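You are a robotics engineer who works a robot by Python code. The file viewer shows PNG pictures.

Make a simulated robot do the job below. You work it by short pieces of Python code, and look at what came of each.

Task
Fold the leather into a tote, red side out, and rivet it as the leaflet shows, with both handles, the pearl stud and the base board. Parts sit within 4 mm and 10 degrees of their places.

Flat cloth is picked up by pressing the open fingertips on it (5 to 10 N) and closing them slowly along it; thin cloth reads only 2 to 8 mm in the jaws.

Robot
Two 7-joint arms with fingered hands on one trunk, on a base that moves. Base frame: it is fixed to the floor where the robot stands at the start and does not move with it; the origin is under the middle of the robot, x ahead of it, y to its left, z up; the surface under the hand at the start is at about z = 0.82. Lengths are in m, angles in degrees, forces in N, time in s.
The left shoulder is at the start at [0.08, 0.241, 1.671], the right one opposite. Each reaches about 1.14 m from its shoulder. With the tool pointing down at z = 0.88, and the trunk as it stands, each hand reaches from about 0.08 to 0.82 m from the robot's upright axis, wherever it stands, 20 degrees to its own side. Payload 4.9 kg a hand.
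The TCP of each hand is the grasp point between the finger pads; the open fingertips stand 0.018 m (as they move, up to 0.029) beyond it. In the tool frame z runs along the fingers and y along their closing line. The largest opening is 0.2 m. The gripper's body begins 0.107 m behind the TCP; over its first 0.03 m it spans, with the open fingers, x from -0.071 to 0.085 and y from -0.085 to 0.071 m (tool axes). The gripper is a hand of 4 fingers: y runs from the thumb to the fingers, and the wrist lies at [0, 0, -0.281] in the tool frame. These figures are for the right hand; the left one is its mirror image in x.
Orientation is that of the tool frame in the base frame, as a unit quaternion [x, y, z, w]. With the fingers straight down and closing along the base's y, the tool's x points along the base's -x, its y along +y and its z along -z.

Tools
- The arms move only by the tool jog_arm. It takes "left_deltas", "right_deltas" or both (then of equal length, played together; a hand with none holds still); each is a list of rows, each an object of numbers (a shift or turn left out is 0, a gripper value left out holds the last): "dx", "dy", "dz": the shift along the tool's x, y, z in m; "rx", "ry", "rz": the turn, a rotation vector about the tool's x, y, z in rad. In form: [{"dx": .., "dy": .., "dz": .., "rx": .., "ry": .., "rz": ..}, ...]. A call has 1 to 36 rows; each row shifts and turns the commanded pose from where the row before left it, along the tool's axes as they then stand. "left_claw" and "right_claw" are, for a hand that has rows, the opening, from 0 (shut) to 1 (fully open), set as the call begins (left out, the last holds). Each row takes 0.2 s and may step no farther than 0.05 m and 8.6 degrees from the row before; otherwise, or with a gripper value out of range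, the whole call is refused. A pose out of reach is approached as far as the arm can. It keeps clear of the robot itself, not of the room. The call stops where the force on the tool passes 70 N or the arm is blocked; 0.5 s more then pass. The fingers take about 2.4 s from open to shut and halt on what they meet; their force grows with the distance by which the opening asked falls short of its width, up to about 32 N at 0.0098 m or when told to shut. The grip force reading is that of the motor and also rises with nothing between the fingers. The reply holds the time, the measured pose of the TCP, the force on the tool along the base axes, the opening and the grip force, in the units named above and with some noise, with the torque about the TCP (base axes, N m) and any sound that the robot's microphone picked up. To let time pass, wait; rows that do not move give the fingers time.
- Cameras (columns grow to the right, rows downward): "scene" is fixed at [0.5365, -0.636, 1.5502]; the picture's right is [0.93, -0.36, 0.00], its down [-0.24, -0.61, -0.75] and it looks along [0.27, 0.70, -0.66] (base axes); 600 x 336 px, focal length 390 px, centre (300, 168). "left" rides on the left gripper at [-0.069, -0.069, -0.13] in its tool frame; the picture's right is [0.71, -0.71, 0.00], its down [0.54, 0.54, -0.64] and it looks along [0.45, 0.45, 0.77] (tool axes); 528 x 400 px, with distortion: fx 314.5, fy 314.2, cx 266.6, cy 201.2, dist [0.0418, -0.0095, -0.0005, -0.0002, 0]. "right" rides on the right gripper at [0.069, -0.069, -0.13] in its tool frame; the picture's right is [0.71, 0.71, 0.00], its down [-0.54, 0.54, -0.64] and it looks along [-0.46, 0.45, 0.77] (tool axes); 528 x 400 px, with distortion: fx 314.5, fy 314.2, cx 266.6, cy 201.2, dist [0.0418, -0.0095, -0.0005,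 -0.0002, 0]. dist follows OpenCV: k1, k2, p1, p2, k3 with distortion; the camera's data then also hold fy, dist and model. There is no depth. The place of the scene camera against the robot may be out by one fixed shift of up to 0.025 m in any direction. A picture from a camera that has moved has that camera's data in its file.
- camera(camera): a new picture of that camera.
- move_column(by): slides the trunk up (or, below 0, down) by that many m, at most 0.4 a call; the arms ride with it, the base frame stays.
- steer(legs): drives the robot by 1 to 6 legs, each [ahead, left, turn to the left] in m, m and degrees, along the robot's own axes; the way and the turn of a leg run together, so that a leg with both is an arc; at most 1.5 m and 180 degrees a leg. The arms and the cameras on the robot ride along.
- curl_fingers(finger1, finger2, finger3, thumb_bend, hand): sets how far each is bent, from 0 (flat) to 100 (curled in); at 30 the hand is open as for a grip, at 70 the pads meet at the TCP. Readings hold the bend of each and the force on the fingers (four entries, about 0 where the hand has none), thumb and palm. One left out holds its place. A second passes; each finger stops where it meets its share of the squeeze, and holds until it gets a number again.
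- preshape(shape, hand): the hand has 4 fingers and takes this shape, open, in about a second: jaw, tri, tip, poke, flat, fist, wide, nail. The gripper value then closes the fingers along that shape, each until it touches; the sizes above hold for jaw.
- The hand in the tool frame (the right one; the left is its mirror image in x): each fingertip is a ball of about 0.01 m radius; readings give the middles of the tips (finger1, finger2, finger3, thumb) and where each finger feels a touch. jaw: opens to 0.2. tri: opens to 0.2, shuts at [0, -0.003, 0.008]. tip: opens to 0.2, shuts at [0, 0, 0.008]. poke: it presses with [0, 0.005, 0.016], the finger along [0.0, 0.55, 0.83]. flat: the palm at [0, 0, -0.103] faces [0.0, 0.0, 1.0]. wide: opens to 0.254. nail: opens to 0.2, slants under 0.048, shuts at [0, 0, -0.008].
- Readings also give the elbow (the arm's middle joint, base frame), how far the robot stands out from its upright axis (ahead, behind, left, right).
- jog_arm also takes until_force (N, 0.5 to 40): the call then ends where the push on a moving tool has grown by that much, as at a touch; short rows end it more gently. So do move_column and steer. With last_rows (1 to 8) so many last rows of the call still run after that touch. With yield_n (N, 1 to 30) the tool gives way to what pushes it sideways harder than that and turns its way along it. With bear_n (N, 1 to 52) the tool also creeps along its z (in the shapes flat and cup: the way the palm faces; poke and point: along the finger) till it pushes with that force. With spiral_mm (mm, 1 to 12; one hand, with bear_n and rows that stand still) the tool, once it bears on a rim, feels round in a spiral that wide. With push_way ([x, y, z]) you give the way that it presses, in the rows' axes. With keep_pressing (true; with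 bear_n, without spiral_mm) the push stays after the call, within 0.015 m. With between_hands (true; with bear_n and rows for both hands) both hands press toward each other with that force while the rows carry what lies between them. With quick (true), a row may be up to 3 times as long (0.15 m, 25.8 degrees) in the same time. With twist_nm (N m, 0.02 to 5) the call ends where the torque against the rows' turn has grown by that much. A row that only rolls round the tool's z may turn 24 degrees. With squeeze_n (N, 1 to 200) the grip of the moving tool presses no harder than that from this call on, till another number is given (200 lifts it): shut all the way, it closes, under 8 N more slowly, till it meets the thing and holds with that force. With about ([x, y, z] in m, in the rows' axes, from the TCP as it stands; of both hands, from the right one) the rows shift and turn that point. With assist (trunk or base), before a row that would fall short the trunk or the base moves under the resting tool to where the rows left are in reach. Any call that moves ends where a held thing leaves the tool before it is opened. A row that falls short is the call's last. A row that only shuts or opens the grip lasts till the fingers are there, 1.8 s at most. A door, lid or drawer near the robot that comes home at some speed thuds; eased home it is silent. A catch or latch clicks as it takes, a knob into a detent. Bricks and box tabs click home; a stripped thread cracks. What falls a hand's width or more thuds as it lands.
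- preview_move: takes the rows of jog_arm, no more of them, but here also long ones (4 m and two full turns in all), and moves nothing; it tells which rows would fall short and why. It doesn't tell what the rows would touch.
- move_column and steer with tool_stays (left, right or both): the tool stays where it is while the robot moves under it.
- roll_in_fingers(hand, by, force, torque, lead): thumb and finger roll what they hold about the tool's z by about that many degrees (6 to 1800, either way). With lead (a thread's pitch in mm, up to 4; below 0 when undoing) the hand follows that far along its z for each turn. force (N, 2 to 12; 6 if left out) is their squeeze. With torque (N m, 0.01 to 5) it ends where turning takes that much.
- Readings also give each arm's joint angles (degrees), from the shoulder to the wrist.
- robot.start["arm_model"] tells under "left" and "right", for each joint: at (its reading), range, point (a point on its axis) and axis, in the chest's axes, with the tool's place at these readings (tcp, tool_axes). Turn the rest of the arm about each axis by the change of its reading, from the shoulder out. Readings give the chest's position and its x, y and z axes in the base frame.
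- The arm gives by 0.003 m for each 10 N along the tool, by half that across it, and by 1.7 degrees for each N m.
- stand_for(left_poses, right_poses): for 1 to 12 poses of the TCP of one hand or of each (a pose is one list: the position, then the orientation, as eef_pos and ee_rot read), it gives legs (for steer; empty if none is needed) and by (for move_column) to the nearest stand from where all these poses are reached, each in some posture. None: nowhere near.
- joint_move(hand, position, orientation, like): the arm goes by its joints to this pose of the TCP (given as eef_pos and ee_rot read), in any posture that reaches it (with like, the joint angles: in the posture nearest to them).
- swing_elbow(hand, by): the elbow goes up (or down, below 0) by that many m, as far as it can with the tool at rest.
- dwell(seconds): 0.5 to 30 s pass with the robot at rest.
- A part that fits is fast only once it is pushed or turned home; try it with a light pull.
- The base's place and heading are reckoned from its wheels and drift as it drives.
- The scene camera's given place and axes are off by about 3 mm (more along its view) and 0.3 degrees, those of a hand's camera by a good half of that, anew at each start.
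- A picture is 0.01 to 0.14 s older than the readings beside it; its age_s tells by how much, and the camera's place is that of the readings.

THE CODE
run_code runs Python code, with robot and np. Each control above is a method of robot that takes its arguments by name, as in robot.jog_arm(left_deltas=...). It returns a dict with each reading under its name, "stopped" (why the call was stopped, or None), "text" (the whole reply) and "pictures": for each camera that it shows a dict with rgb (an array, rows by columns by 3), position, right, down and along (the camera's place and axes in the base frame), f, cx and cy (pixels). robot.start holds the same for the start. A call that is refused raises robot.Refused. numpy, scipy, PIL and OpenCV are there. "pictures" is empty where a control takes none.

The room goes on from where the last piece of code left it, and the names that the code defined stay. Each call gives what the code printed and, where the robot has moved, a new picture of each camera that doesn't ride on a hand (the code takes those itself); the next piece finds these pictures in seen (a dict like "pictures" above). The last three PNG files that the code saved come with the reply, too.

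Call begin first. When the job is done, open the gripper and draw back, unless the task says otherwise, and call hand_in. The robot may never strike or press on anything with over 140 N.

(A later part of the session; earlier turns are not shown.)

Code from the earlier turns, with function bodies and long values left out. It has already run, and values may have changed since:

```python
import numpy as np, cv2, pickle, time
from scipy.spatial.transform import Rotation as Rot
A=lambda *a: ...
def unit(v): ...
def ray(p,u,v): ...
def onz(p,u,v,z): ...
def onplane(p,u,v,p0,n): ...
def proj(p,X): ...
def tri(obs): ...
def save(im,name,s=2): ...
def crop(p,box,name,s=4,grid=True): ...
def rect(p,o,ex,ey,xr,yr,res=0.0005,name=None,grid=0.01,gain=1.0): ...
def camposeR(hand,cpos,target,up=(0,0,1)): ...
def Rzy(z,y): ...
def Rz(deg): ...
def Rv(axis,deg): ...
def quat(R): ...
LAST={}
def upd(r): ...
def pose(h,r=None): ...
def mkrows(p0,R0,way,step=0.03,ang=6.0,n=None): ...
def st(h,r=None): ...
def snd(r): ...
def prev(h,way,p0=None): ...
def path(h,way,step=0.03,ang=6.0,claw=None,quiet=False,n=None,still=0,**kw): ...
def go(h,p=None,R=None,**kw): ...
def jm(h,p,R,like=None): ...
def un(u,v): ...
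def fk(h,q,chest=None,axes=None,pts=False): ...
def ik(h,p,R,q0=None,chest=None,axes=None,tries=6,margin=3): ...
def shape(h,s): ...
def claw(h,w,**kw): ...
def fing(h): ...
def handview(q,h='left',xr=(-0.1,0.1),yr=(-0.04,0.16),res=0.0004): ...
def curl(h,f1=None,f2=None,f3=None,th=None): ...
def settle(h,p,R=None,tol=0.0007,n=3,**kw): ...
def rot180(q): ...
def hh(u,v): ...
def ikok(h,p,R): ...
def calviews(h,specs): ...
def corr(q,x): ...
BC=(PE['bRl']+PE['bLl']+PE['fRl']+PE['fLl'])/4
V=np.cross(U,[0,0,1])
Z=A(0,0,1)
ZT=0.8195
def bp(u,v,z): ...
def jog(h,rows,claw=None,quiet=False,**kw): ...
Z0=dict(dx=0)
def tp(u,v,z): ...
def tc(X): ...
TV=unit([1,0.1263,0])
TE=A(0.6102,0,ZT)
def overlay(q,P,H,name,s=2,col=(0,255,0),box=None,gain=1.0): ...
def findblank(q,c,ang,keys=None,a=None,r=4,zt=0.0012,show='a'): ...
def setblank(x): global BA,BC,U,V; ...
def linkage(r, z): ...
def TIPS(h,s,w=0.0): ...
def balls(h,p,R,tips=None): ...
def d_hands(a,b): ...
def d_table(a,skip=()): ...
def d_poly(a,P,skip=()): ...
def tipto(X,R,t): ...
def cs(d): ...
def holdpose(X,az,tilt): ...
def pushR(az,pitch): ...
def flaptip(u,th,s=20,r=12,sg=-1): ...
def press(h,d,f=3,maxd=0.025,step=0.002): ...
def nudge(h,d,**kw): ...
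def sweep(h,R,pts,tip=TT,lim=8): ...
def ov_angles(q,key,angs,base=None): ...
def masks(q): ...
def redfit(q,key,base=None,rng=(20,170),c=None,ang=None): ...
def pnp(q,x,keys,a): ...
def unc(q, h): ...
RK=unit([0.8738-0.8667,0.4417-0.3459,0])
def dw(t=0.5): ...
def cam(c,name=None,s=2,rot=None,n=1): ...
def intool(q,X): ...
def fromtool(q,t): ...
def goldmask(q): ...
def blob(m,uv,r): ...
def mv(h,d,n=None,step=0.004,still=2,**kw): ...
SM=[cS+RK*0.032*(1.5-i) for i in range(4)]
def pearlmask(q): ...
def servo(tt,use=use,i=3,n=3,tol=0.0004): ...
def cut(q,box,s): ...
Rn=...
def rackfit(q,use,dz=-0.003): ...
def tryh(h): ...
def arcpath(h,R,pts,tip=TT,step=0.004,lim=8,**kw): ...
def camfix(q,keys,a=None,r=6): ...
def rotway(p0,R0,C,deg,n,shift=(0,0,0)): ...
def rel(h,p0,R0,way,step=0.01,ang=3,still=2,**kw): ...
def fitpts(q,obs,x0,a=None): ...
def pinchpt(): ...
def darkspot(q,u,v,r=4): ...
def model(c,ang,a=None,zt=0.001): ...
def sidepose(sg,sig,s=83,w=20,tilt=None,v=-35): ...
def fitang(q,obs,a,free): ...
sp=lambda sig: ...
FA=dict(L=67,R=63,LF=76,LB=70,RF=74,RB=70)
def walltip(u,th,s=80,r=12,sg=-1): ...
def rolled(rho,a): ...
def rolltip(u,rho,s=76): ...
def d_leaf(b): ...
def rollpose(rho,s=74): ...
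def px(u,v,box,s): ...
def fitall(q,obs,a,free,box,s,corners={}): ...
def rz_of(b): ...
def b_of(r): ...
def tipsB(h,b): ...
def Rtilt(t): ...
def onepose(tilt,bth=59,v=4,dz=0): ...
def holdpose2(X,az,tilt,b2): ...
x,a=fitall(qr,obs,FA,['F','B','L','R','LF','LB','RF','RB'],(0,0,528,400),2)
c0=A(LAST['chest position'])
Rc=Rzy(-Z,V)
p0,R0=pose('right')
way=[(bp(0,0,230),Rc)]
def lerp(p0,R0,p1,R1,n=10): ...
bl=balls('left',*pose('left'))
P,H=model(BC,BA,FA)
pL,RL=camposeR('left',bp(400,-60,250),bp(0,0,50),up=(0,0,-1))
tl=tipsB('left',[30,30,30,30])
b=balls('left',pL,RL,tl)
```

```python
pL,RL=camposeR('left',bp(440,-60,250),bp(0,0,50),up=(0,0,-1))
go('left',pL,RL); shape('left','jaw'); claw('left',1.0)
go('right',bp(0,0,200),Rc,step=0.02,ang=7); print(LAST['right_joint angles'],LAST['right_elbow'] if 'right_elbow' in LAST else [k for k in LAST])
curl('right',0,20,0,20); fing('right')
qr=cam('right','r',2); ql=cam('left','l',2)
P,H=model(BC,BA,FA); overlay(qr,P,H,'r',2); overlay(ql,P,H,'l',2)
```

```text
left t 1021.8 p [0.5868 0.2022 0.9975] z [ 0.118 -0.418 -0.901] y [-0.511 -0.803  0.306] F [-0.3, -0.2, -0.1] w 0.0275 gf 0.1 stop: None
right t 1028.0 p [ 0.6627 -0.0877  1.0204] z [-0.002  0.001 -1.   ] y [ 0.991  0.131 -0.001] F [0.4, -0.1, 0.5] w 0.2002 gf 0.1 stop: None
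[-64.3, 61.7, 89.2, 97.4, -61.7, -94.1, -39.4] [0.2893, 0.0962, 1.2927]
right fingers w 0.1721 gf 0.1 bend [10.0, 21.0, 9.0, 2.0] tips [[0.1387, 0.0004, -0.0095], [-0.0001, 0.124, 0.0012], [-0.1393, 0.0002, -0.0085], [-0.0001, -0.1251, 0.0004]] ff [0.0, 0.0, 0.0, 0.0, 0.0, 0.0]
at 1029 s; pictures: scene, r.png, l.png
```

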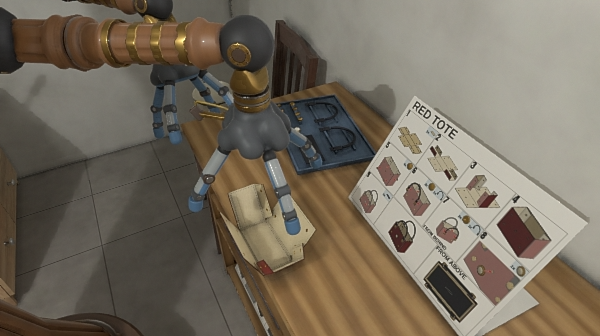

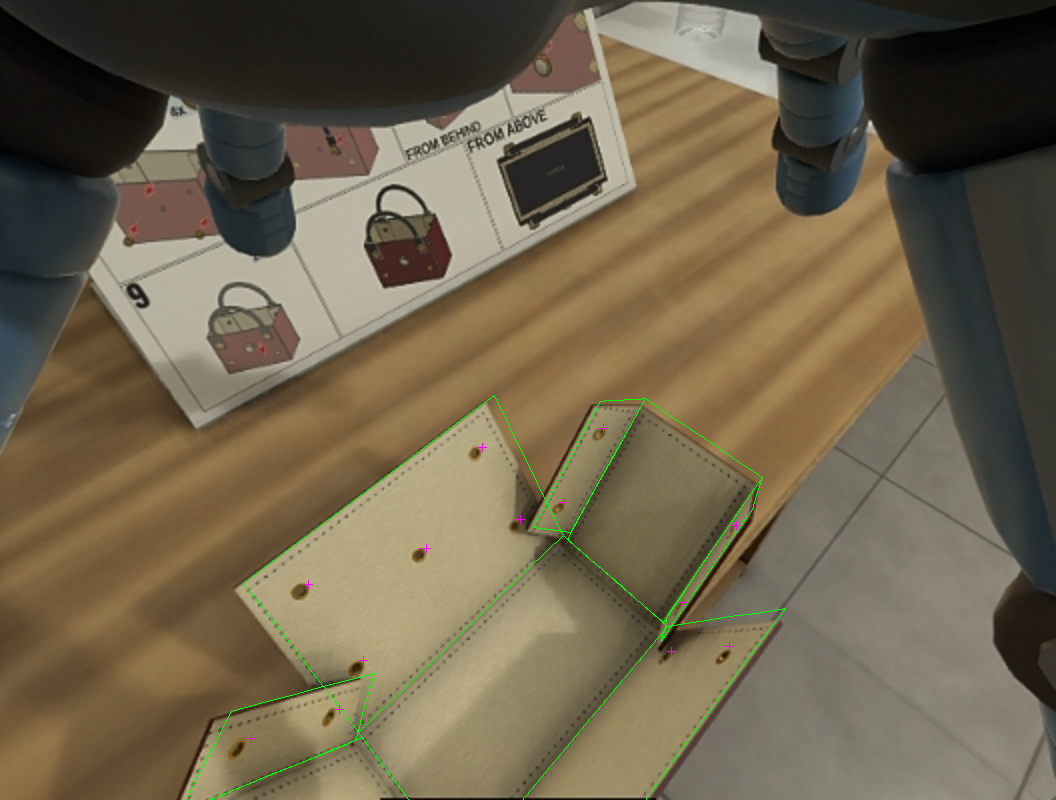

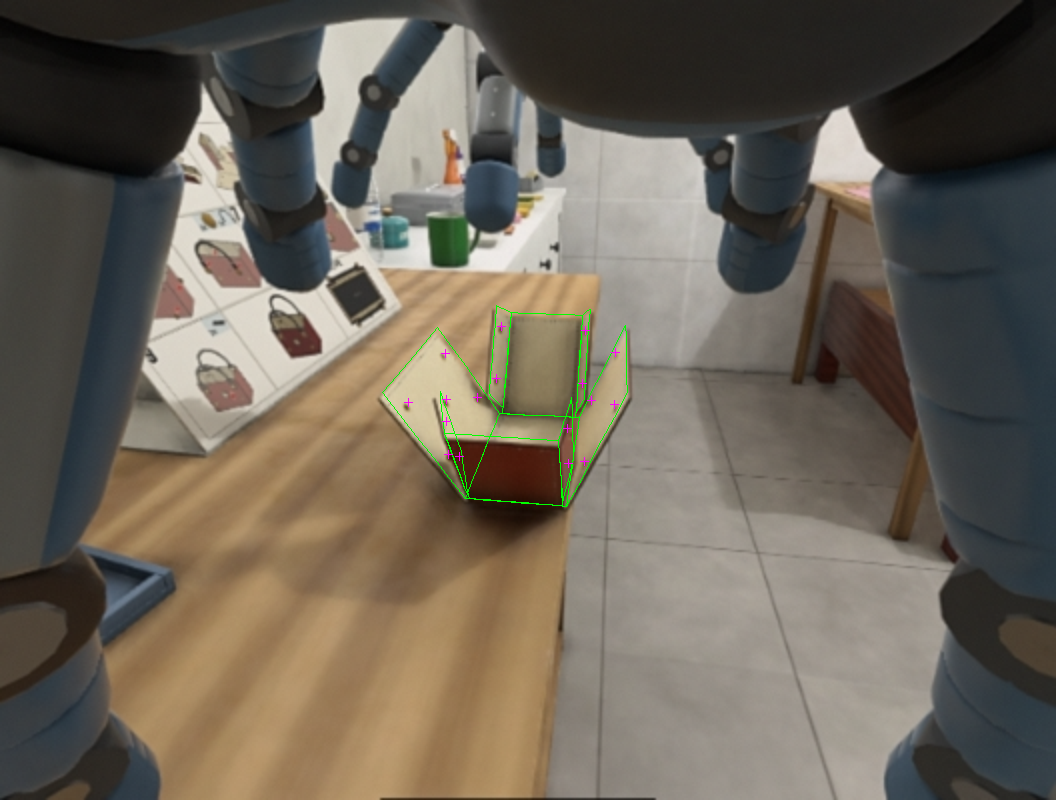

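```python
print(LAST['left_elbow'],LAST['right_elbow'],LAST['chest position'],LAST['left_joint angles'])
p0,R0=pose('right')
for like in [[-30,30,50,80,-40,-100,0],[0,30,0,90,0,-100,0],[30,30,-50,90,30,-100,30],[40,50,-80,90,50,-90,50]]:
    e,q=ik('right',p0,R0,like,tries=1); print(e,q,np.round(fk('right',q,pts=True)[3],3))
    e,q=ik('right',bp(0,0,60),R0,q,tries=1); print('   low',e,q,np.round(fk('right',q,pts=True)[3],3))
print(fk('right',LAST['right_joint angles'],pts=True)); print(fk('left',LAST['left_joint angles'],pts=True))
```

```text
[0.2479, 0.5983, 1.2872] [0.2893, 0.0962, 1.2927] [0.0048, 0.004, 1.5038] [70.8, 62.5, -105.8, 114.3, 70.6, -65.5, -74.4]
0.0 [ -57.   41.   63.   96.  -39. -112.  -24.] [ 0.277 -0.001  1.179]
   low 0.0 [-56.  33.  64.  84. -29. -98. -16.] [ 0.254 -0.045  1.139]
0.0 [  28.   41.  -63.   96.   39. -112.   38.] [ 0.367 -0.35   1.179]
   low 0.0 [ 29.  35. -69.  84.  33. -97.  32.] [ 0.332 -0.335  1.147]
0.0 [  28.   41.  -63.   96.   39. -112.   38.] [ 0.367 -0.35   1.179]
   low 0.0 [ 29.  35. -69.  84.  33. -97.  32.] [ 0.332 -0.335  1.147]
0.0 [  34.   55.  -81.   96.   55. -101.   49.] [ 0.408 -0.411  1.253]
   low 0.0 [ 33.  48. -88.  84.  48. -88.  43.] [ 0.38  -0.385  1.206]
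[array([ 0.0785, -0.2377,  1.6147]), array([ 0.0785, -0.2379,  1.5044]), array([ 0.1297, -0.1317,  1.4404]), array([0.2865, 0.0984, 1.2916]), array([0.4189, 0.0592, 1.2819]), array([ 0.6567, -0.0885,  1.3028]), array([ 0.6568, -0.0887,  1.2328]), array([ 0.6573, -0.0891,  1.0221])]
[array([0.0785, 0.2442, 1.6138]), array([0.0786, 0.2439, 1.5035]), array([0.1176, 0.3562, 1.4413]), array([0.2448, 0.6001, 1.2863]), array([0.3592, 0.5264, 1.2609]), array([0.5474, 0.3182, 1.2528]), array([0.5557, 0.2892, 1.1897]), array([0.581 , 0.2015, 0.9998])]
at 1029 s; pictures: none, as the robot has not moved
```

```python
ER=[30,45,-70,96,45,-105,42]
q0=A(LAST['right_joint angles']); e,q1=ik('right',p0,R0,ER,tries=1); print(q1)
bl=balls('left',*pose('left')); P,H=model(BC,BA,FA); ok=True
for t in np.linspace(0,1,9):
    p,R=fk('right',q0+(q1-q0)*t); b=balls('right',p,R); d=(d_hands(b,bl)[0],d_leaf(b),d_poly(b,P)[0]); print(np.round(p,3),d); ok&=min(d)>25
if ok:
    jm('right',p0,R0,like=q1); print(LAST['right_elbow'])
```

```text
[  31.   46.  -71.   96.   46. -108.   43.]
[ 0.657 -0.089  1.022] (88, 212, 113)
[ 0.789 -0.128  1.159] (207, 194, 200)
[ 0.866 -0.148  1.292] (335, 223, 298)
[ 0.899 -0.137  1.388] (386, 261, 386)
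[ 0.903 -0.102  1.422] (378, 278, 419)
[ 0.887 -0.064  1.384] (336, 264, 387)
[ 0.848 -0.044  1.286] (265, 228, 301)
[ 0.776 -0.052  1.154] (138, 198, 204)
[ 0.661 -0.087  1.021] (84, 207, 111)
right t 1040.5 p [ 0.6626 -0.0869  1.0212] z [-0.006 -0.    -1.   ] y [ 0.992  0.127 -0.006] F [-0.4, -0.1, 0.7] w 0.173 gf 0.0 stop: None
   J [34.5, 56.4, -83.9, 97.3, 57.1, -99.0, 51.0]
[0.4114, -0.4234, 1.2619]
at 1041 s; pictures: scene
```

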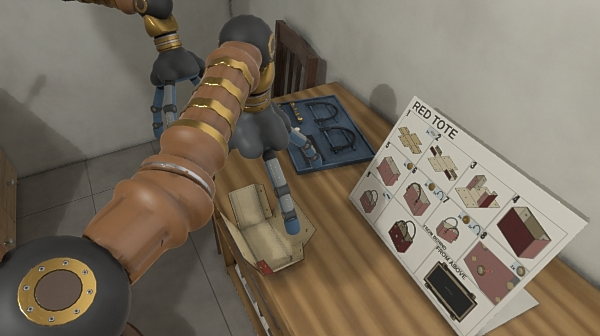

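```python
curl('right',0,20,0,20); dw(1.0); fing('right')
go('right',bp(0,0,110),Rc,step=0.015,still=2)
qr=cam('right'); ql=cam('left')
overlay(qr,P,H,'r',2); overlay(ql,P,H,'l',3,box=(130,60,400,300))
print(qr['tp'],qr['tR'][:,2],LAST['right_elbow'])
```

```text
right fingers w 0.1731 gf 0.2 bend [1.0, 20.0, 0.0, 0.0] tips [[0.1401, -0.0002, -0.0094], [-0.0001, 0.124, 0.0012], [-0.1403, -0.0003, -0.0101], [-0.0001, -0.1251, 0.0004]] ff [0.1, 0.0, 0.0, 0.1, 0.0, 0.0]
right t 1044.3 p [ 0.6625 -0.0846  0.9267] z [-0.001 -0.004 -1.   ] y [ 0.992  0.127 -0.002] F [-0.1, 0.7, -0.1] w 0.1731 gf 0.1 stop: None
[ 0.6627 -0.0839  0.9263] [-0.0015 -0.0017 -1.    ] [0.3945, -0.4085, 1.2286]
at 1044 s; pictures: scene, r.png, l.png
```

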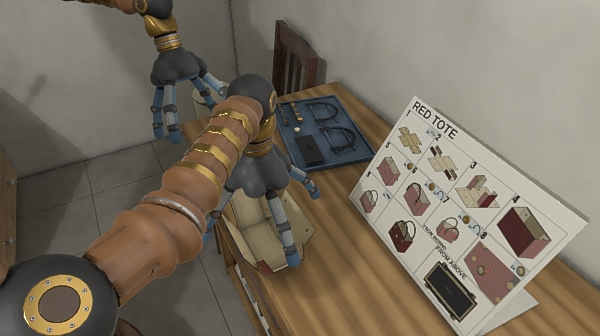

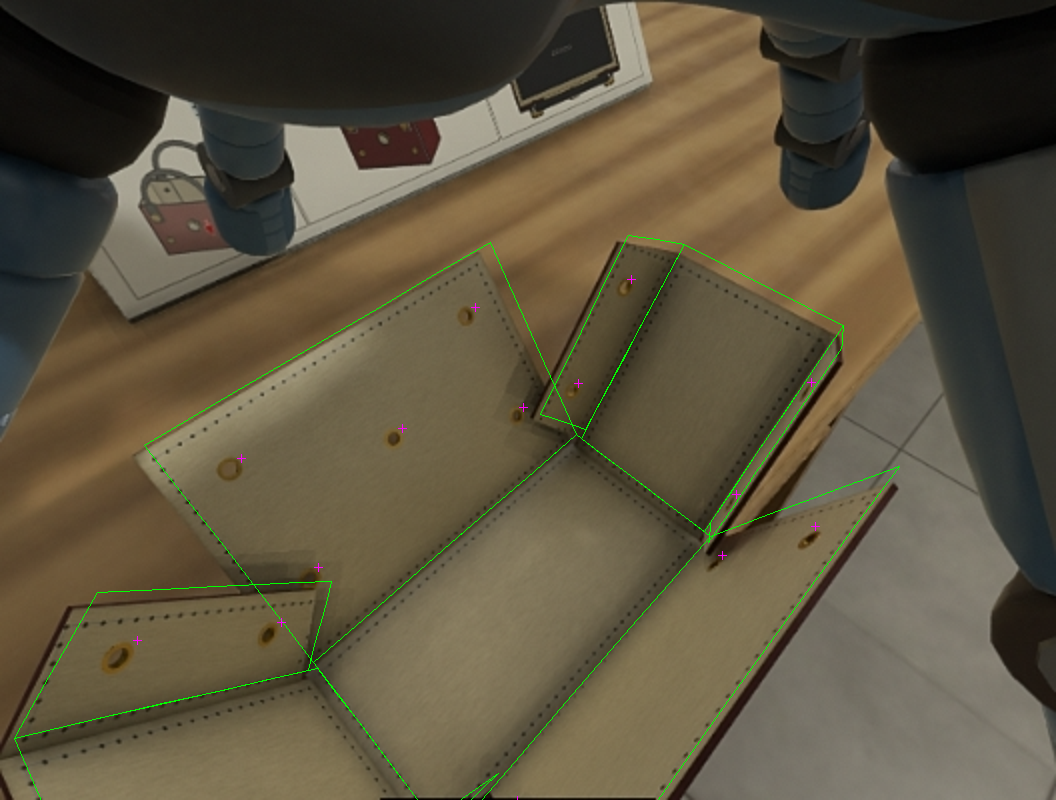

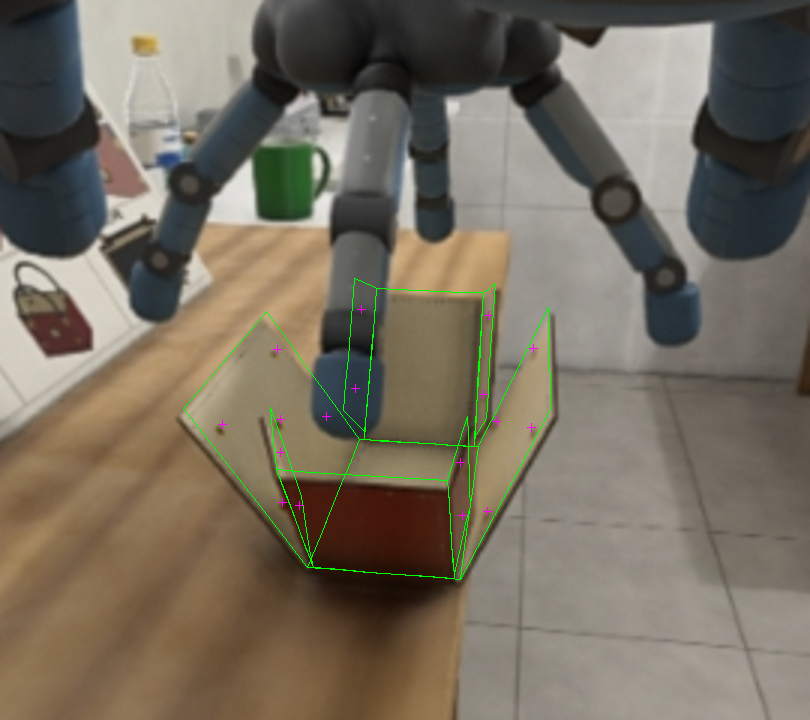

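```python
obs=dict(bLu=(229,468),bC=(393,438),bRu=(465,316),bRl=(517,414),LBu=(117,657),LBl=(267,634),RBu=(625,286),RBl=(572,389),fRu=(808,539),fRl=(714,565))
x,a=fitall(qr,obs,FA,['F','B','L','R','LB','RB'],(0,0,528,400),2)
setblank(x); FA.update(a); Rc=Rzy(-Z,V); P,H=model(BC,BA,FA)
for h_ in [80,70,65,60]: print(h_,d_poly(balls('right',bp(0,0,h_),Rc),P))
go('right',bp(0,0,100),Rc,step=0.01,quiet=True)
go('right',bp(0,0,70),Rc,step=0.005,still=2); fing('right')
qr=cam('right'); ql=cam('left'); qs=cam('scene')
overlay(qr,P,H,'r',2); crop(ql,(130,60,400,300),'l',3); print(qr['tp']-bp(0,0,0))
```

```text
[ 0.6616 -0.081   7.1891] {'F': np.float64(68.7), 'B': np.float64(55.2), 'L': np.float64(56.5), 'R': np.float64(55.7), 'LB': np.float64(72.5), 'RB': np.float64(72.1)} 1.0936157043212233
80 (7, 'f3.tip', 'R')
70 (3, 'f3.2', 'R')
65 (1, 'f3.2', 'R')
60 (-1, 'f3.2', 'R')
right t 1046.9 p [ 0.6616 -0.0808  0.8895] z [ 0.001  0.004 -1.   ] y [0.993 0.119 0.002] F [0.4, 0.5, -0.3] w 0.1731 gf 0.1 stop: None
right fingers w 0.1731 gf 0.1 bend [1.0, 20.0, 0.0, 0.0] tips [[0.1401, -0.0002, -0.0094], [-0.0001, 0.124, 0.0012], [-0.1403, -0.0003, -0.0101], [-0.0001, -0.1251, 0.0004]] ff [0.0, 0.1, 0.0, 0.0, 0.0, 0.1]
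[ 0.0012 -0.0006  0.0685]
at 1047 s; pictures: scene, r.png, l.png
```

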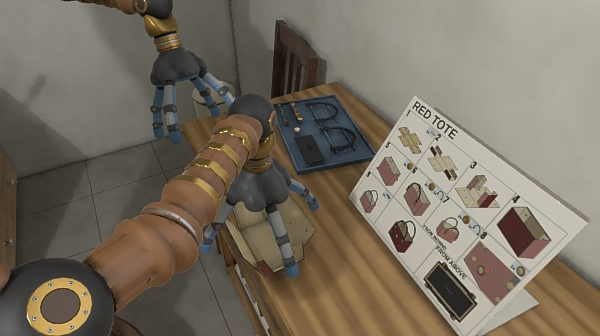

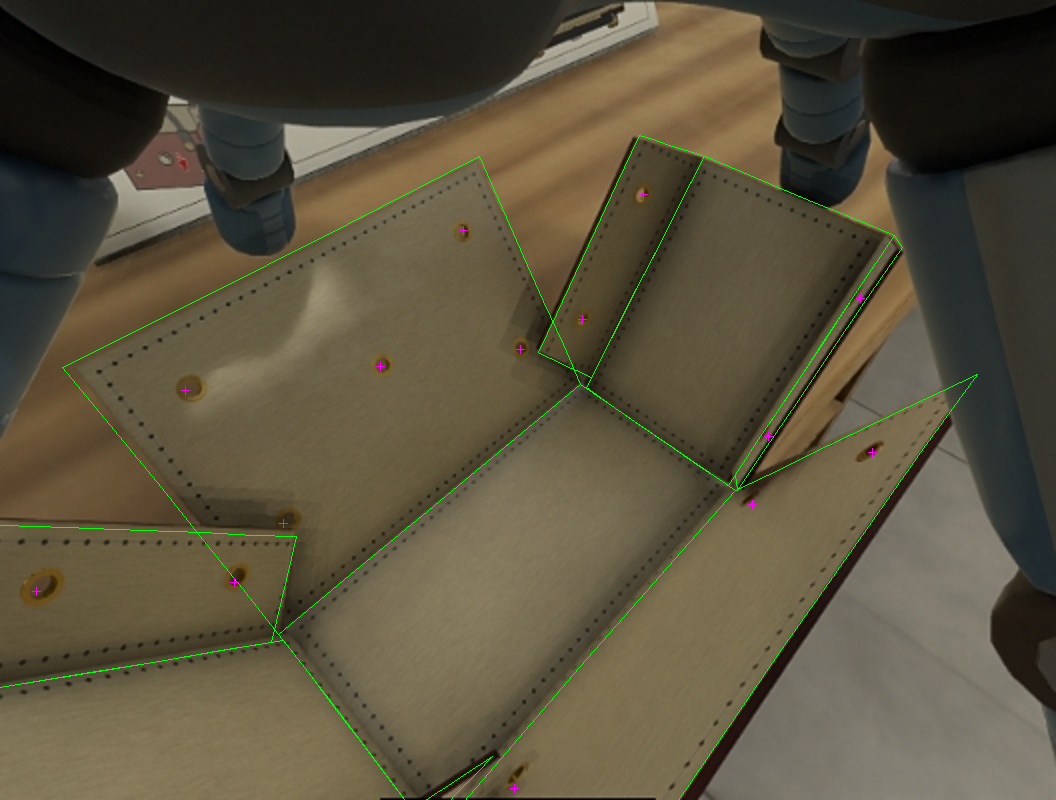

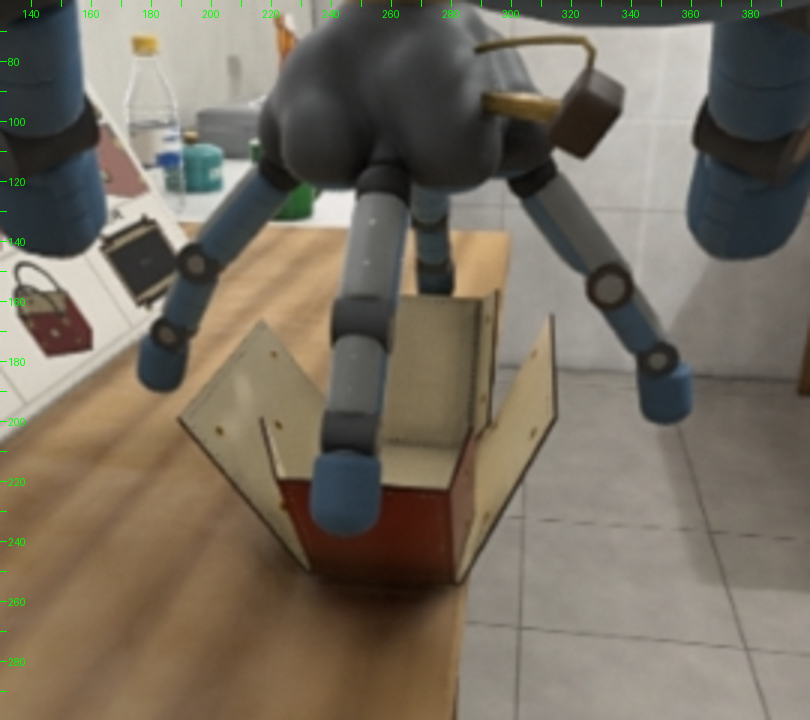

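```python
mv('right',-Z*0.008,quiet=True); fing('right')
for b in [12,18,24,30]:
    curl('right',b,None,b,None); fing('right')
    if max(LAST['right_finger forces'])>4: break
qr=cam('right','r'); ql=cam('left'); crop(ql,(130,60,400,300),'l',3)
```

```text
right fingers w 0.1731 gf 0.7 bend [1.0, 20.0, 13.0, 0.0] tips [[0.1401, -0.0002, -0.0094], [-0.0001, 0.124, 0.0012], [-0.1358, -0.0006, -0.0081], [-0.0001, -0.1251, 0.0004]] ff [0.0, 0.1, 2.3, 0.0, 0.1, 0.0]
right fingers w 0.1701 gf 0.1 bend [12.0, 20.0, 13.0, 0.0] tips [[0.1352, 0.0002, -0.0074], [-0.0001, 0.124, 0.0012], [-0.1351, 0.0008, -0.0068], [-0.0001, -0.1251, 0.0004]] ff [0.1, 0.0, 0.0, 0.0, 0.1, 0.1]
right fingers w 0.1636 gf 1.1 bend [18.0, 20.0, 19.0, 1.0] tips [[0.129, 0.0003, -0.0016], [-0.0001, 0.124, 0.0012], [-0.1258, 0.0, 0.0003], [-0.0001, -0.1251, 0.0004]] ff [2.4, 0.1, 0.0, 0.0, 0.0, 0.0]
right fingers w 0.1572 gf 0.1 bend [24.0, 20.0, 24.0, 2.0] tips [[0.1188, -0.0005, 0.0041], [-0.0001, 0.124, 0.0012], [-0.1191, -0.0002, 0.0027], [-0.0001, -0.1251, 0.0004]] ff [0.0, 0.1, 0.0, 0.1, 0.0, 0.0]
right fingers w 0.1513 gf 0.2 bend [30.0, 20.0, 30.0, 22.0] tips [[0.11, -0.0003, 0.0091], [-0.0001, 0.124, 0.0012], [-0.111, -0.0004, 0.0079], [-0.0001, -0.1251, 0.0004]] ff [0.0, 0.1, 0.2, 0.0, 0.1, 0.0]
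at 1053 s; pictures: scene, r.png, l.png
```

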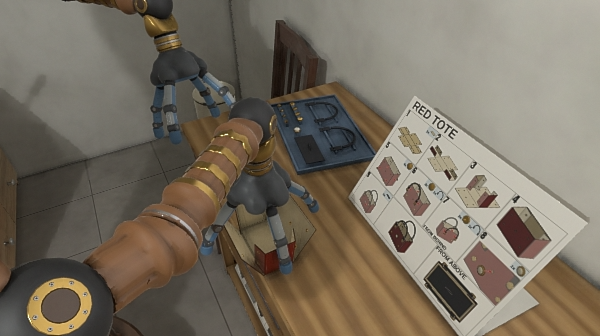

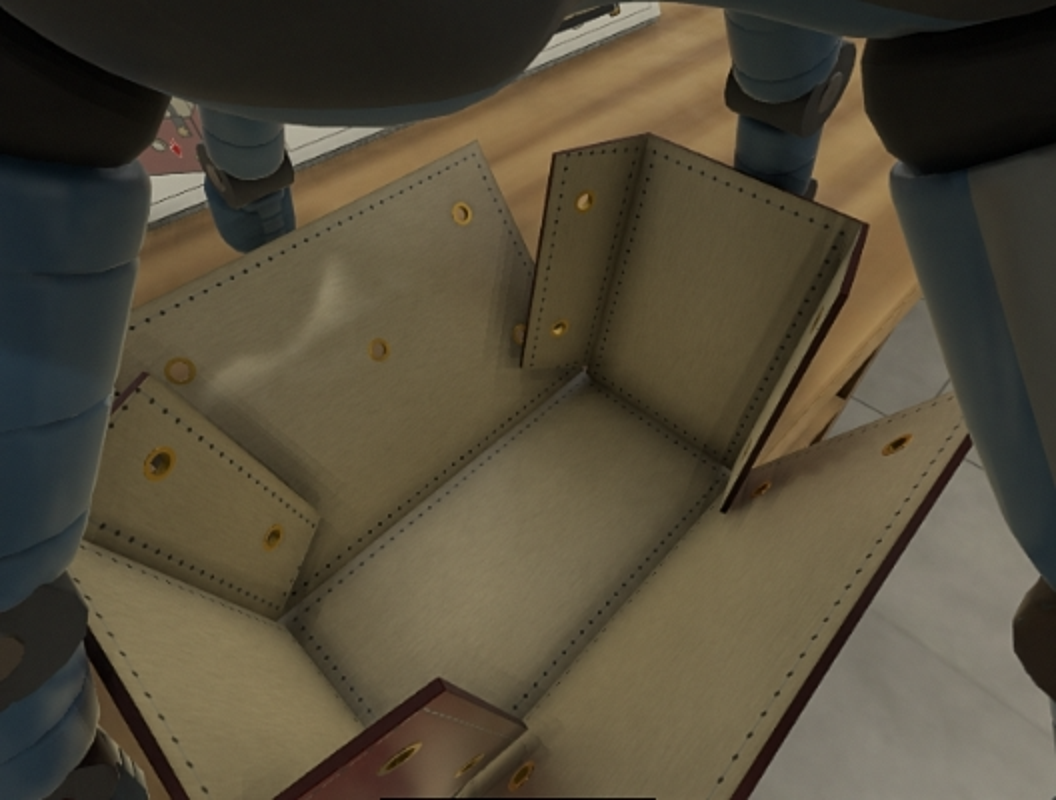

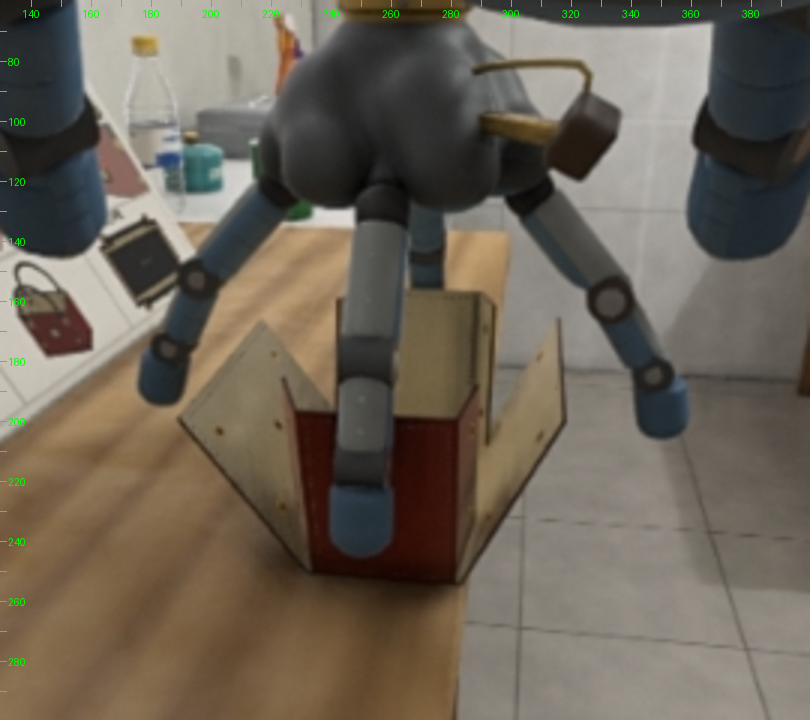

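```python
mv('right',Z*0.016,step=0.002,quiet=True); fing('right')
for b in [33,36,39]:
    curl('right',b,None,b,None); fing('right')
    if max(LAST['right_finger forces'])>4: break
qr=cam('right','r'); ql=cam('left'); crop(ql,(130,60,400,300),'l',3); print(qr['tp']-bp(0,0,0))
```

```text
right fingers w 0.1513 gf 0.1 bend [30.0, 20.0, 30.0, 22.0] tips [[0.11, -0.0003, 0.0091], [-0.0001, 0.124, 0.0012], [-0.111, -0.0004, 0.0079], [-0.0001, -0.1251, 0.0004]] ff [0.1, 0.0, 0.0, 0.0, 0.1, 0.0]
right fingers w 0.1466 gf 0.1 bend [33.0, 20.0, 33.0, 21.0] tips [[0.103, -0.0002, 0.0081], [-0.0001, 0.124, 0.0012], [-0.1018, -0.0004, 0.0079], [-0.0001, -0.1251, 0.0004]] ff [0.1, 0.1, 0.1, 0.1, 0.0, 0.0]
right fingers w 0.142 gf 0.1 bend [36.0, 20.0, 36.0, 20.0] tips [[0.0945, -0.0001, 0.0083], [-0.0001, 0.124, 0.0012], [-0.0952, -0.0002, 0.0086], [-0.0001, -0.1251, 0.0004]] ff [0.1, 0.1, 0.1, 0.1, 0.0, 0.0]
right fingers w 0.1378 gf 0.2 bend [39.0, 20.0, 39.0, 19.0] tips [[0.088, -0.0004, 0.0085], [-0.0001, 0.124, 0.0012], [-0.0877, -0.0007, 0.0083], [-0.0001, -0.1251, 0.0004]] ff [0.1, 0.0, 0.2, 0.0, 0.0, 0.0]
[ 0.0019 -0.0005  0.0775]
at 1058 s; pictures: scene, r.png, l.png
```

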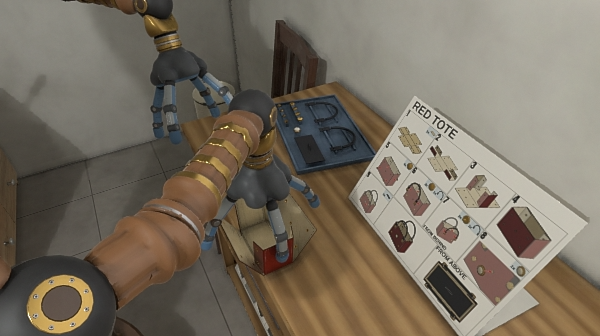

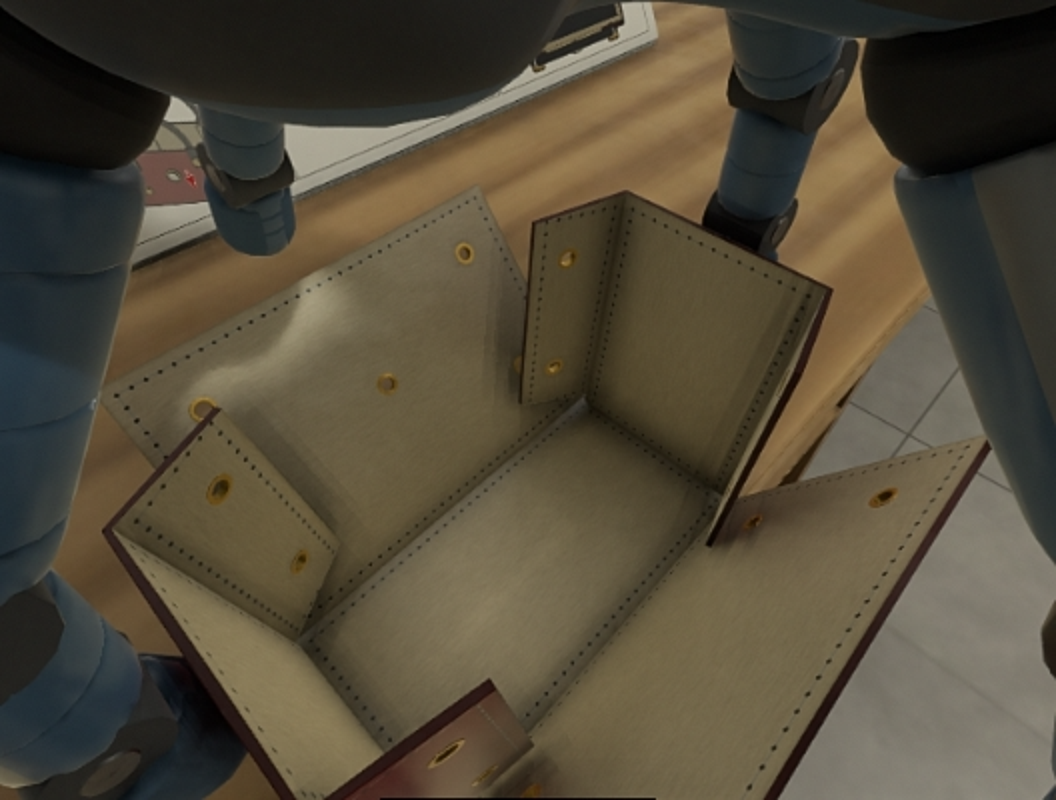

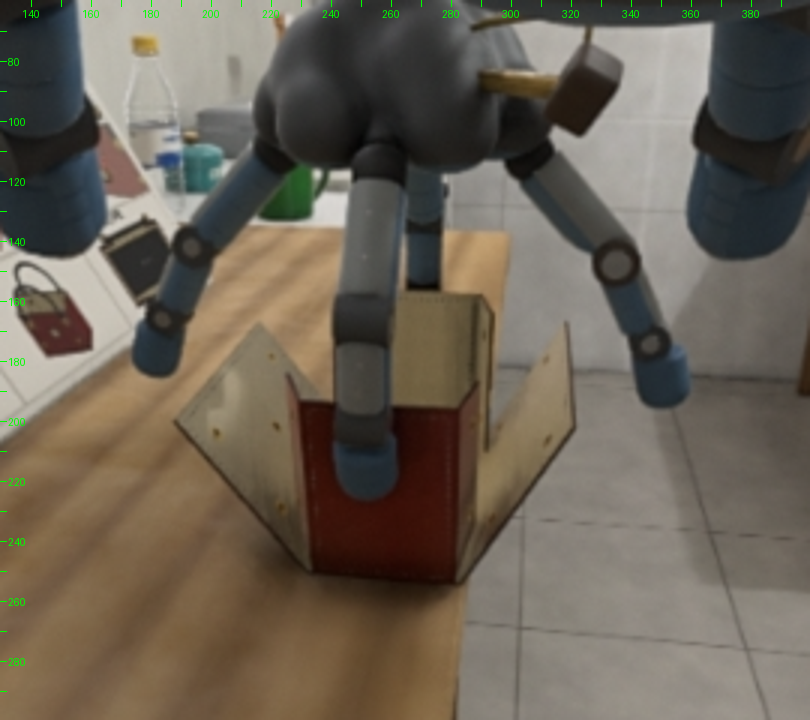

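```python
for f2,th in [(32,36),(37,39),(42,43),(47,47),(51,51)]:
    curl('right',None,f2,None,th); fing('right')
    if max(LAST['right_finger forces'])>4: break
qr=cam('right','r'); ql=cam('left'); crop(ql,(130,60,400,300),'l',3); print(qr['tp']-bp(0,0,0))
```

```text
right fingers w 0.1142 gf 0.0 bend [39.0, 32.0, 39.0, 36.0] tips [[0.088, -0.0004, 0.0085], [0.0002, 0.1053, 0.0086], [-0.0877, -0.0007, 0.0083], [-0.0002, -0.0958, 0.0076]] ff [0.1, 0.0, 0.2, 0.0, 0.0, 0.1]
right fingers w 0.1073 gf 0.3 bend [40.0, 39.0, 40.0, 38.0] tips [[0.0862, -0.0001, 0.0082], [-0.0008, 0.0884, 0.0072], [-0.0856, 0.0, 0.0077], [-0.0003, -0.0866, 0.0076]] ff [0.3, 0.3, 0.4, 0.0, 0.1, 0.0]
right fingers w 0.1014 gf 0.0 bend [39.0, 42.0, 39.0, 41.0] tips [[0.0863, 0.0003, 0.0084], [0.0007, 0.0813, 0.0079], [-0.0884, -0.0001, 0.0084], [0.0006, -0.0772, 0.0079]] ff [0.0, 0.1, 0.0, 0.0, 0.1, 0.0]
right fingers w 0.0955 gf 0.1 bend [39.0, 46.0, 39.0, 47.0] tips [[0.088, -0.0001, 0.0076], [0.0002, 0.0697, 0.0085], [-0.0884, -0.0001, 0.0084], [0.0003, -0.0685, 0.0085]] ff [0.1, 0.2, 0.1, 0.0, 0.2, 0.1]
right fingers w 0.0901 gf 0.5 bend [39.0, 48.0, 39.0, 50.0] tips [[0.0863, 0.0002, 0.0079], [0.0004, 0.0637, 0.009], [-0.087, 0.0005, 0.0077], [-0.0003, -0.0588, 0.0083]] ff [0.0, 0.4, 0.0, 0.1, 0.3, 0.0]
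[ 0.0019 -0.0004  0.0775]
at 1066 s; pictures: scene, r.png, l.png
```

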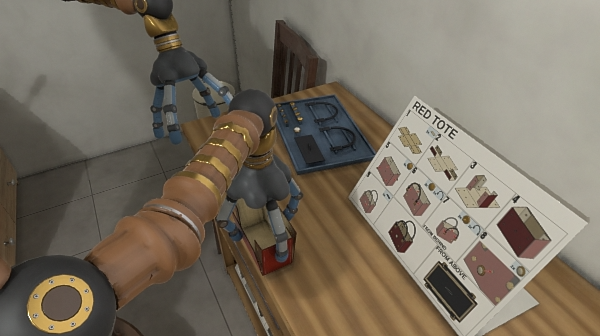

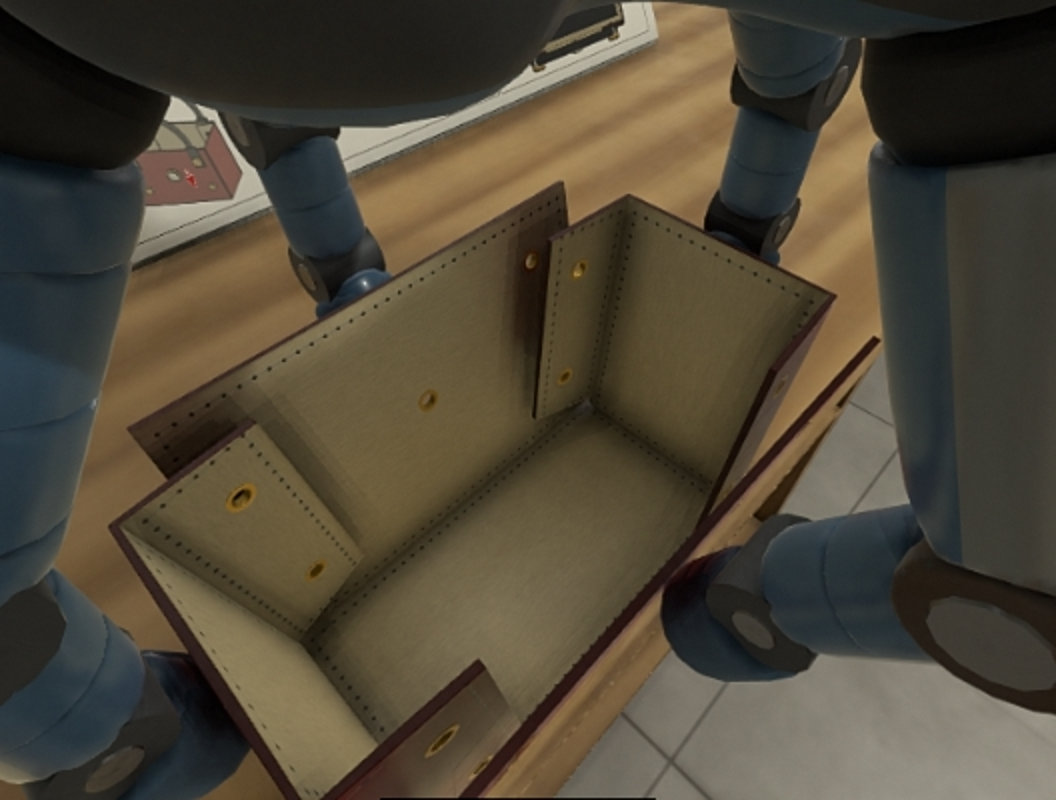

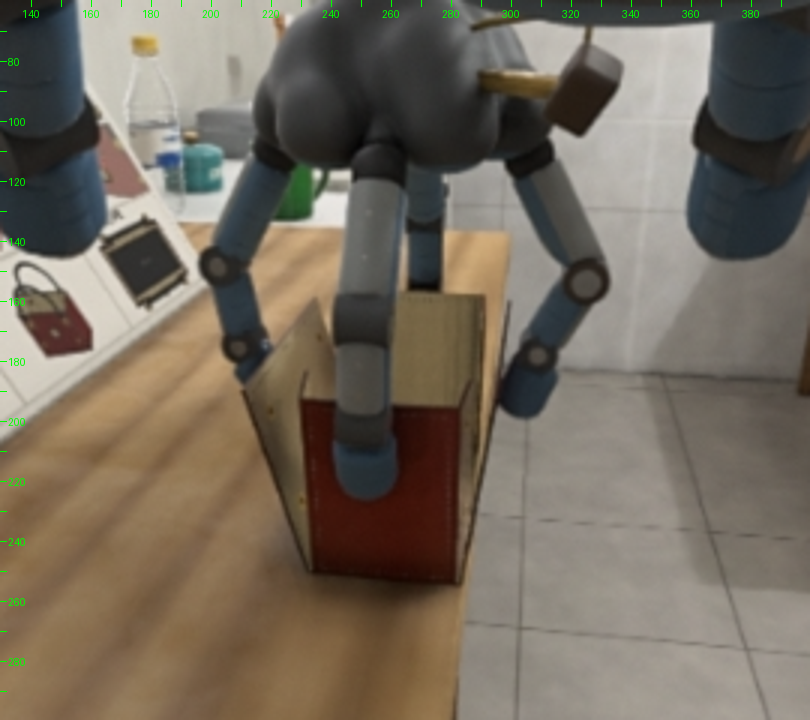

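```python
curl('right',41,None,41,None); fing('right')
curl('right',None,53,None,53); fing('right'); dw(0.5); fing('right')
qr=cam('right','r',n=2); ql=cam('left'); crop(ql,(200,120,340,270),'l',6)
```

```text
right fingers w 0.0853 gf 0.8 bend [41.0, 54.0, 41.0, 51.0] tips [[0.0822, -0.0001, 0.0092], [0.0005, 0.0502, 0.0078], [-0.081, 0.0001, 0.0082], [0.0001, -0.0584, 0.0087]] ff [0.1, 0.5, 0.0, 0.1, 0.2, 0.0]
right fingers w 0.0837 gf 0.8 bend [41.0, 50.0, 41.0, 51.0] tips [[0.0822, -0.0001, 0.0092], [-0.0001, 0.0579, 0.0088], [-0.081, 0.0001, 0.0082], [0.0007, -0.0546, 0.008]] ff [0.1, 0.3, 0.2, 0.0, 0.3, 0.0]
right fingers w 0.0828 gf 0.1 bend [41.0, 56.0, 41.0, 52.0] tips [[0.0822, -0.0001, 0.0092], [0.0002, 0.0433, 0.0073], [-0.081, 0.0001, 0.0082], [-0.0001, -0.0524, 0.0071]] ff [0.1, 0.4, 0.1, 0.0, 0.2, 0.1]
at 1073 s; pictures: scene, r.png, l.png
```

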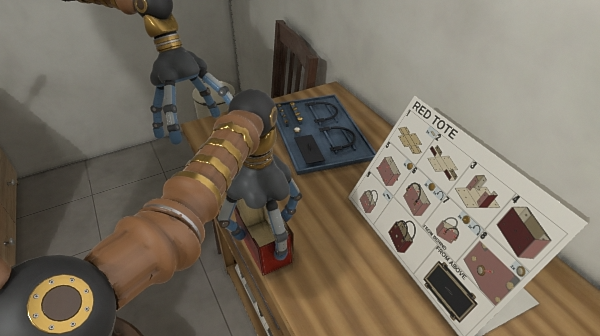

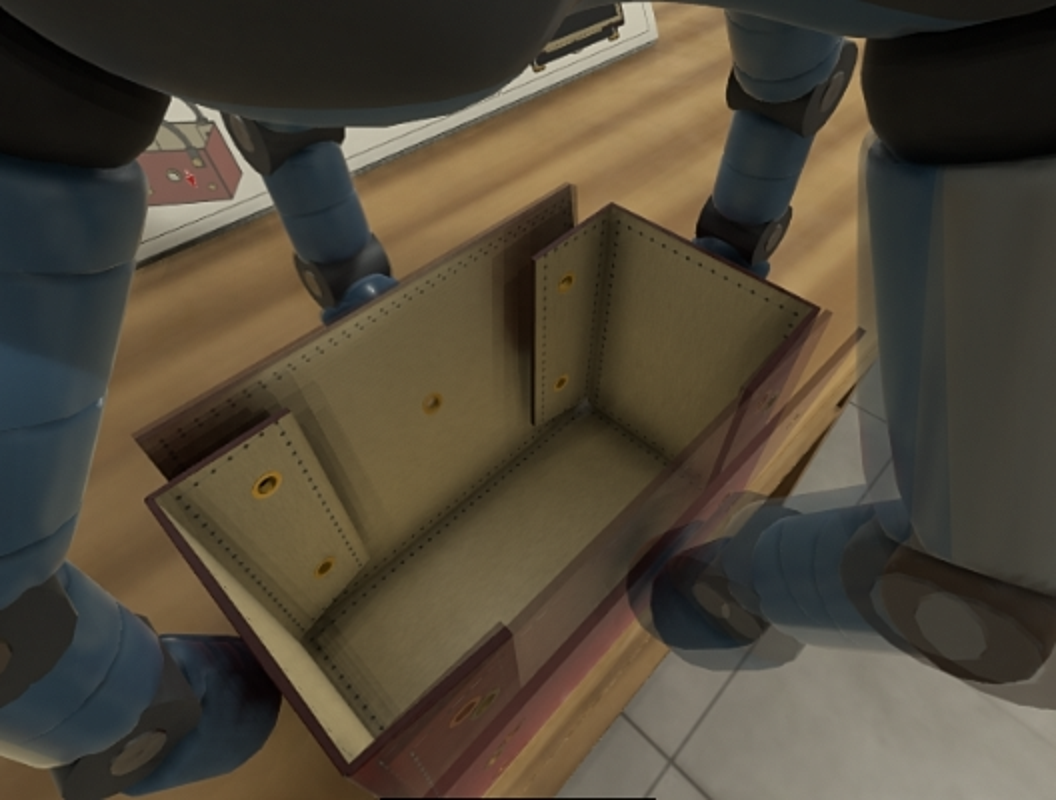

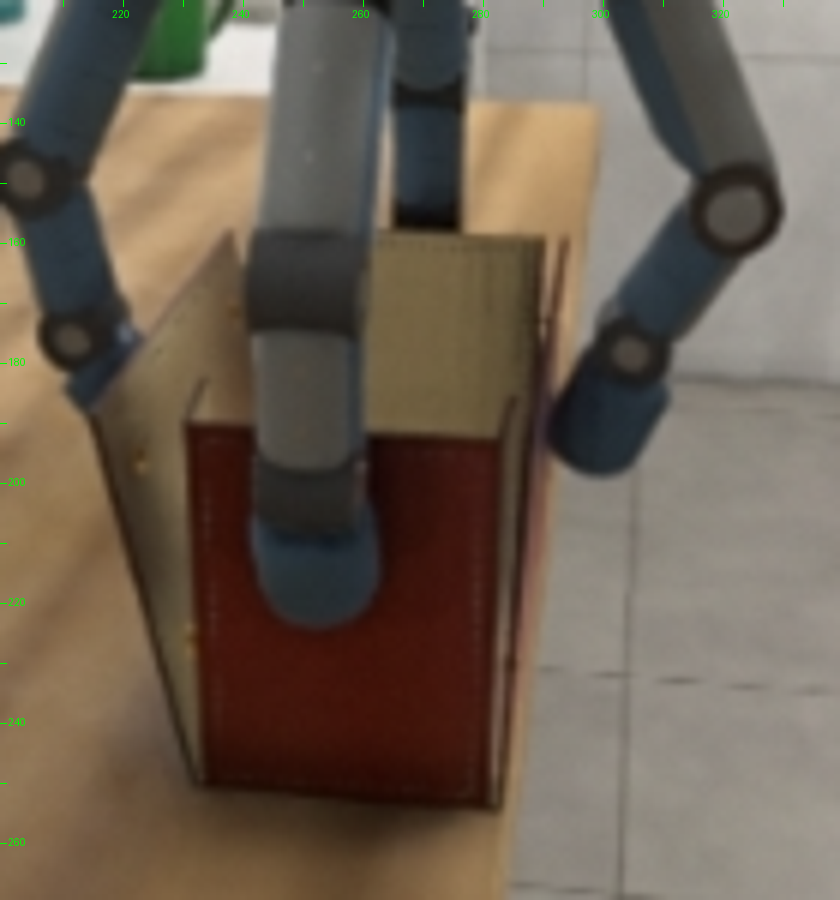

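```python
jog('right',[Z0],squeeze_n=10,quiet=True); fing('right')
curl('right',None,59,None,59); fing('right')
for i in range(4): dw(0.5); fing('right')
qr=cam('right','r'); ql=cam('left'); crop(ql,(200,120,340,270),'l',6); st('right')
```

```text
right fingers w 0.0816 gf 0.6 bend [41.0, 55.0, 41.0, 53.0] tips [[0.0822, -0.0001, 0.0092], [-0.0001, 0.0484, 0.007], [-0.081, 0.0001, 0.0082], [0.0002, -0.0518, 0.0075]] ff [0.2, 0.5, 0.1, 0.1, 0.2, 0.0]
right fingers w 0.0754 gf 6.6 bend [41.0, 54.0, 41.0, 58.0] tips [[0.0822, -0.0001, 0.0092], [0.0003, 0.05, 0.0095], [-0.081, 0.0001, 0.0082], [-0.001, -0.0387, 0.0076]] ff [0.2, 6.0, 0.1, 0.0, 7.4, 0.0]
right fingers w 0.0753 gf 6.1 bend [41.0, 53.0, 41.0, 58.0] tips [[0.0822, -0.0001, 0.0092], [0.0003, 0.05, 0.0095], [-0.081, 0.0001, 0.0082], [0.0005, -0.0378, 0.0078]] ff [0.0, 5.4, 0.1, 0.0, 6.9, 0.1]
right fingers w 0.0753 gf 6.5 bend [41.0, 53.0, 41.0, 58.0] tips [[0.0822, -0.0001, 0.0092], [0.0003, 0.05, 0.0095], [-0.081, 0.0001, 0.0082], [0.0005, -0.0378, 0.0078]] ff [0.1, 5.4, 0.1, 0.0, 6.8, 0.1]
right fingers w 0.0753 gf 5.7 bend [41.0, 53.0, 41.0, 58.0] tips [[0.0822, -0.0001, 0.0092], [0.0003, 0.05, 0.0095], [-0.081, 0.0001, 0.0082], [0.0005, -0.0378, 0.0078]] ff [0.1, 5.4, 0.0, 0.0, 6.8, 0.0]
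right fingers w 0.0753 gf 6.0 bend [41.0, 53.0, 41.0, 58.0] tips [[0.0822, -0.0001, 0.0092], [0.0003, 0.05, 0.0095], [-0.081, 0.0001, 0.0082], [0.0005, -0.0378, 0.0078]] ff [0.1, 5.5, 0.1, 0.1, 6.8, 0.0]
right t 1078.2 p [ 0.6632 -0.0803  0.8978] z [-0.     0.006 -1.   ] y [0.993 0.117 0.   ] F [-0.9, -0.3, 0.6] w 0.0753 gf 6.0 stop: None
at 1078 s; pictures: scene, r.png, l.png
```

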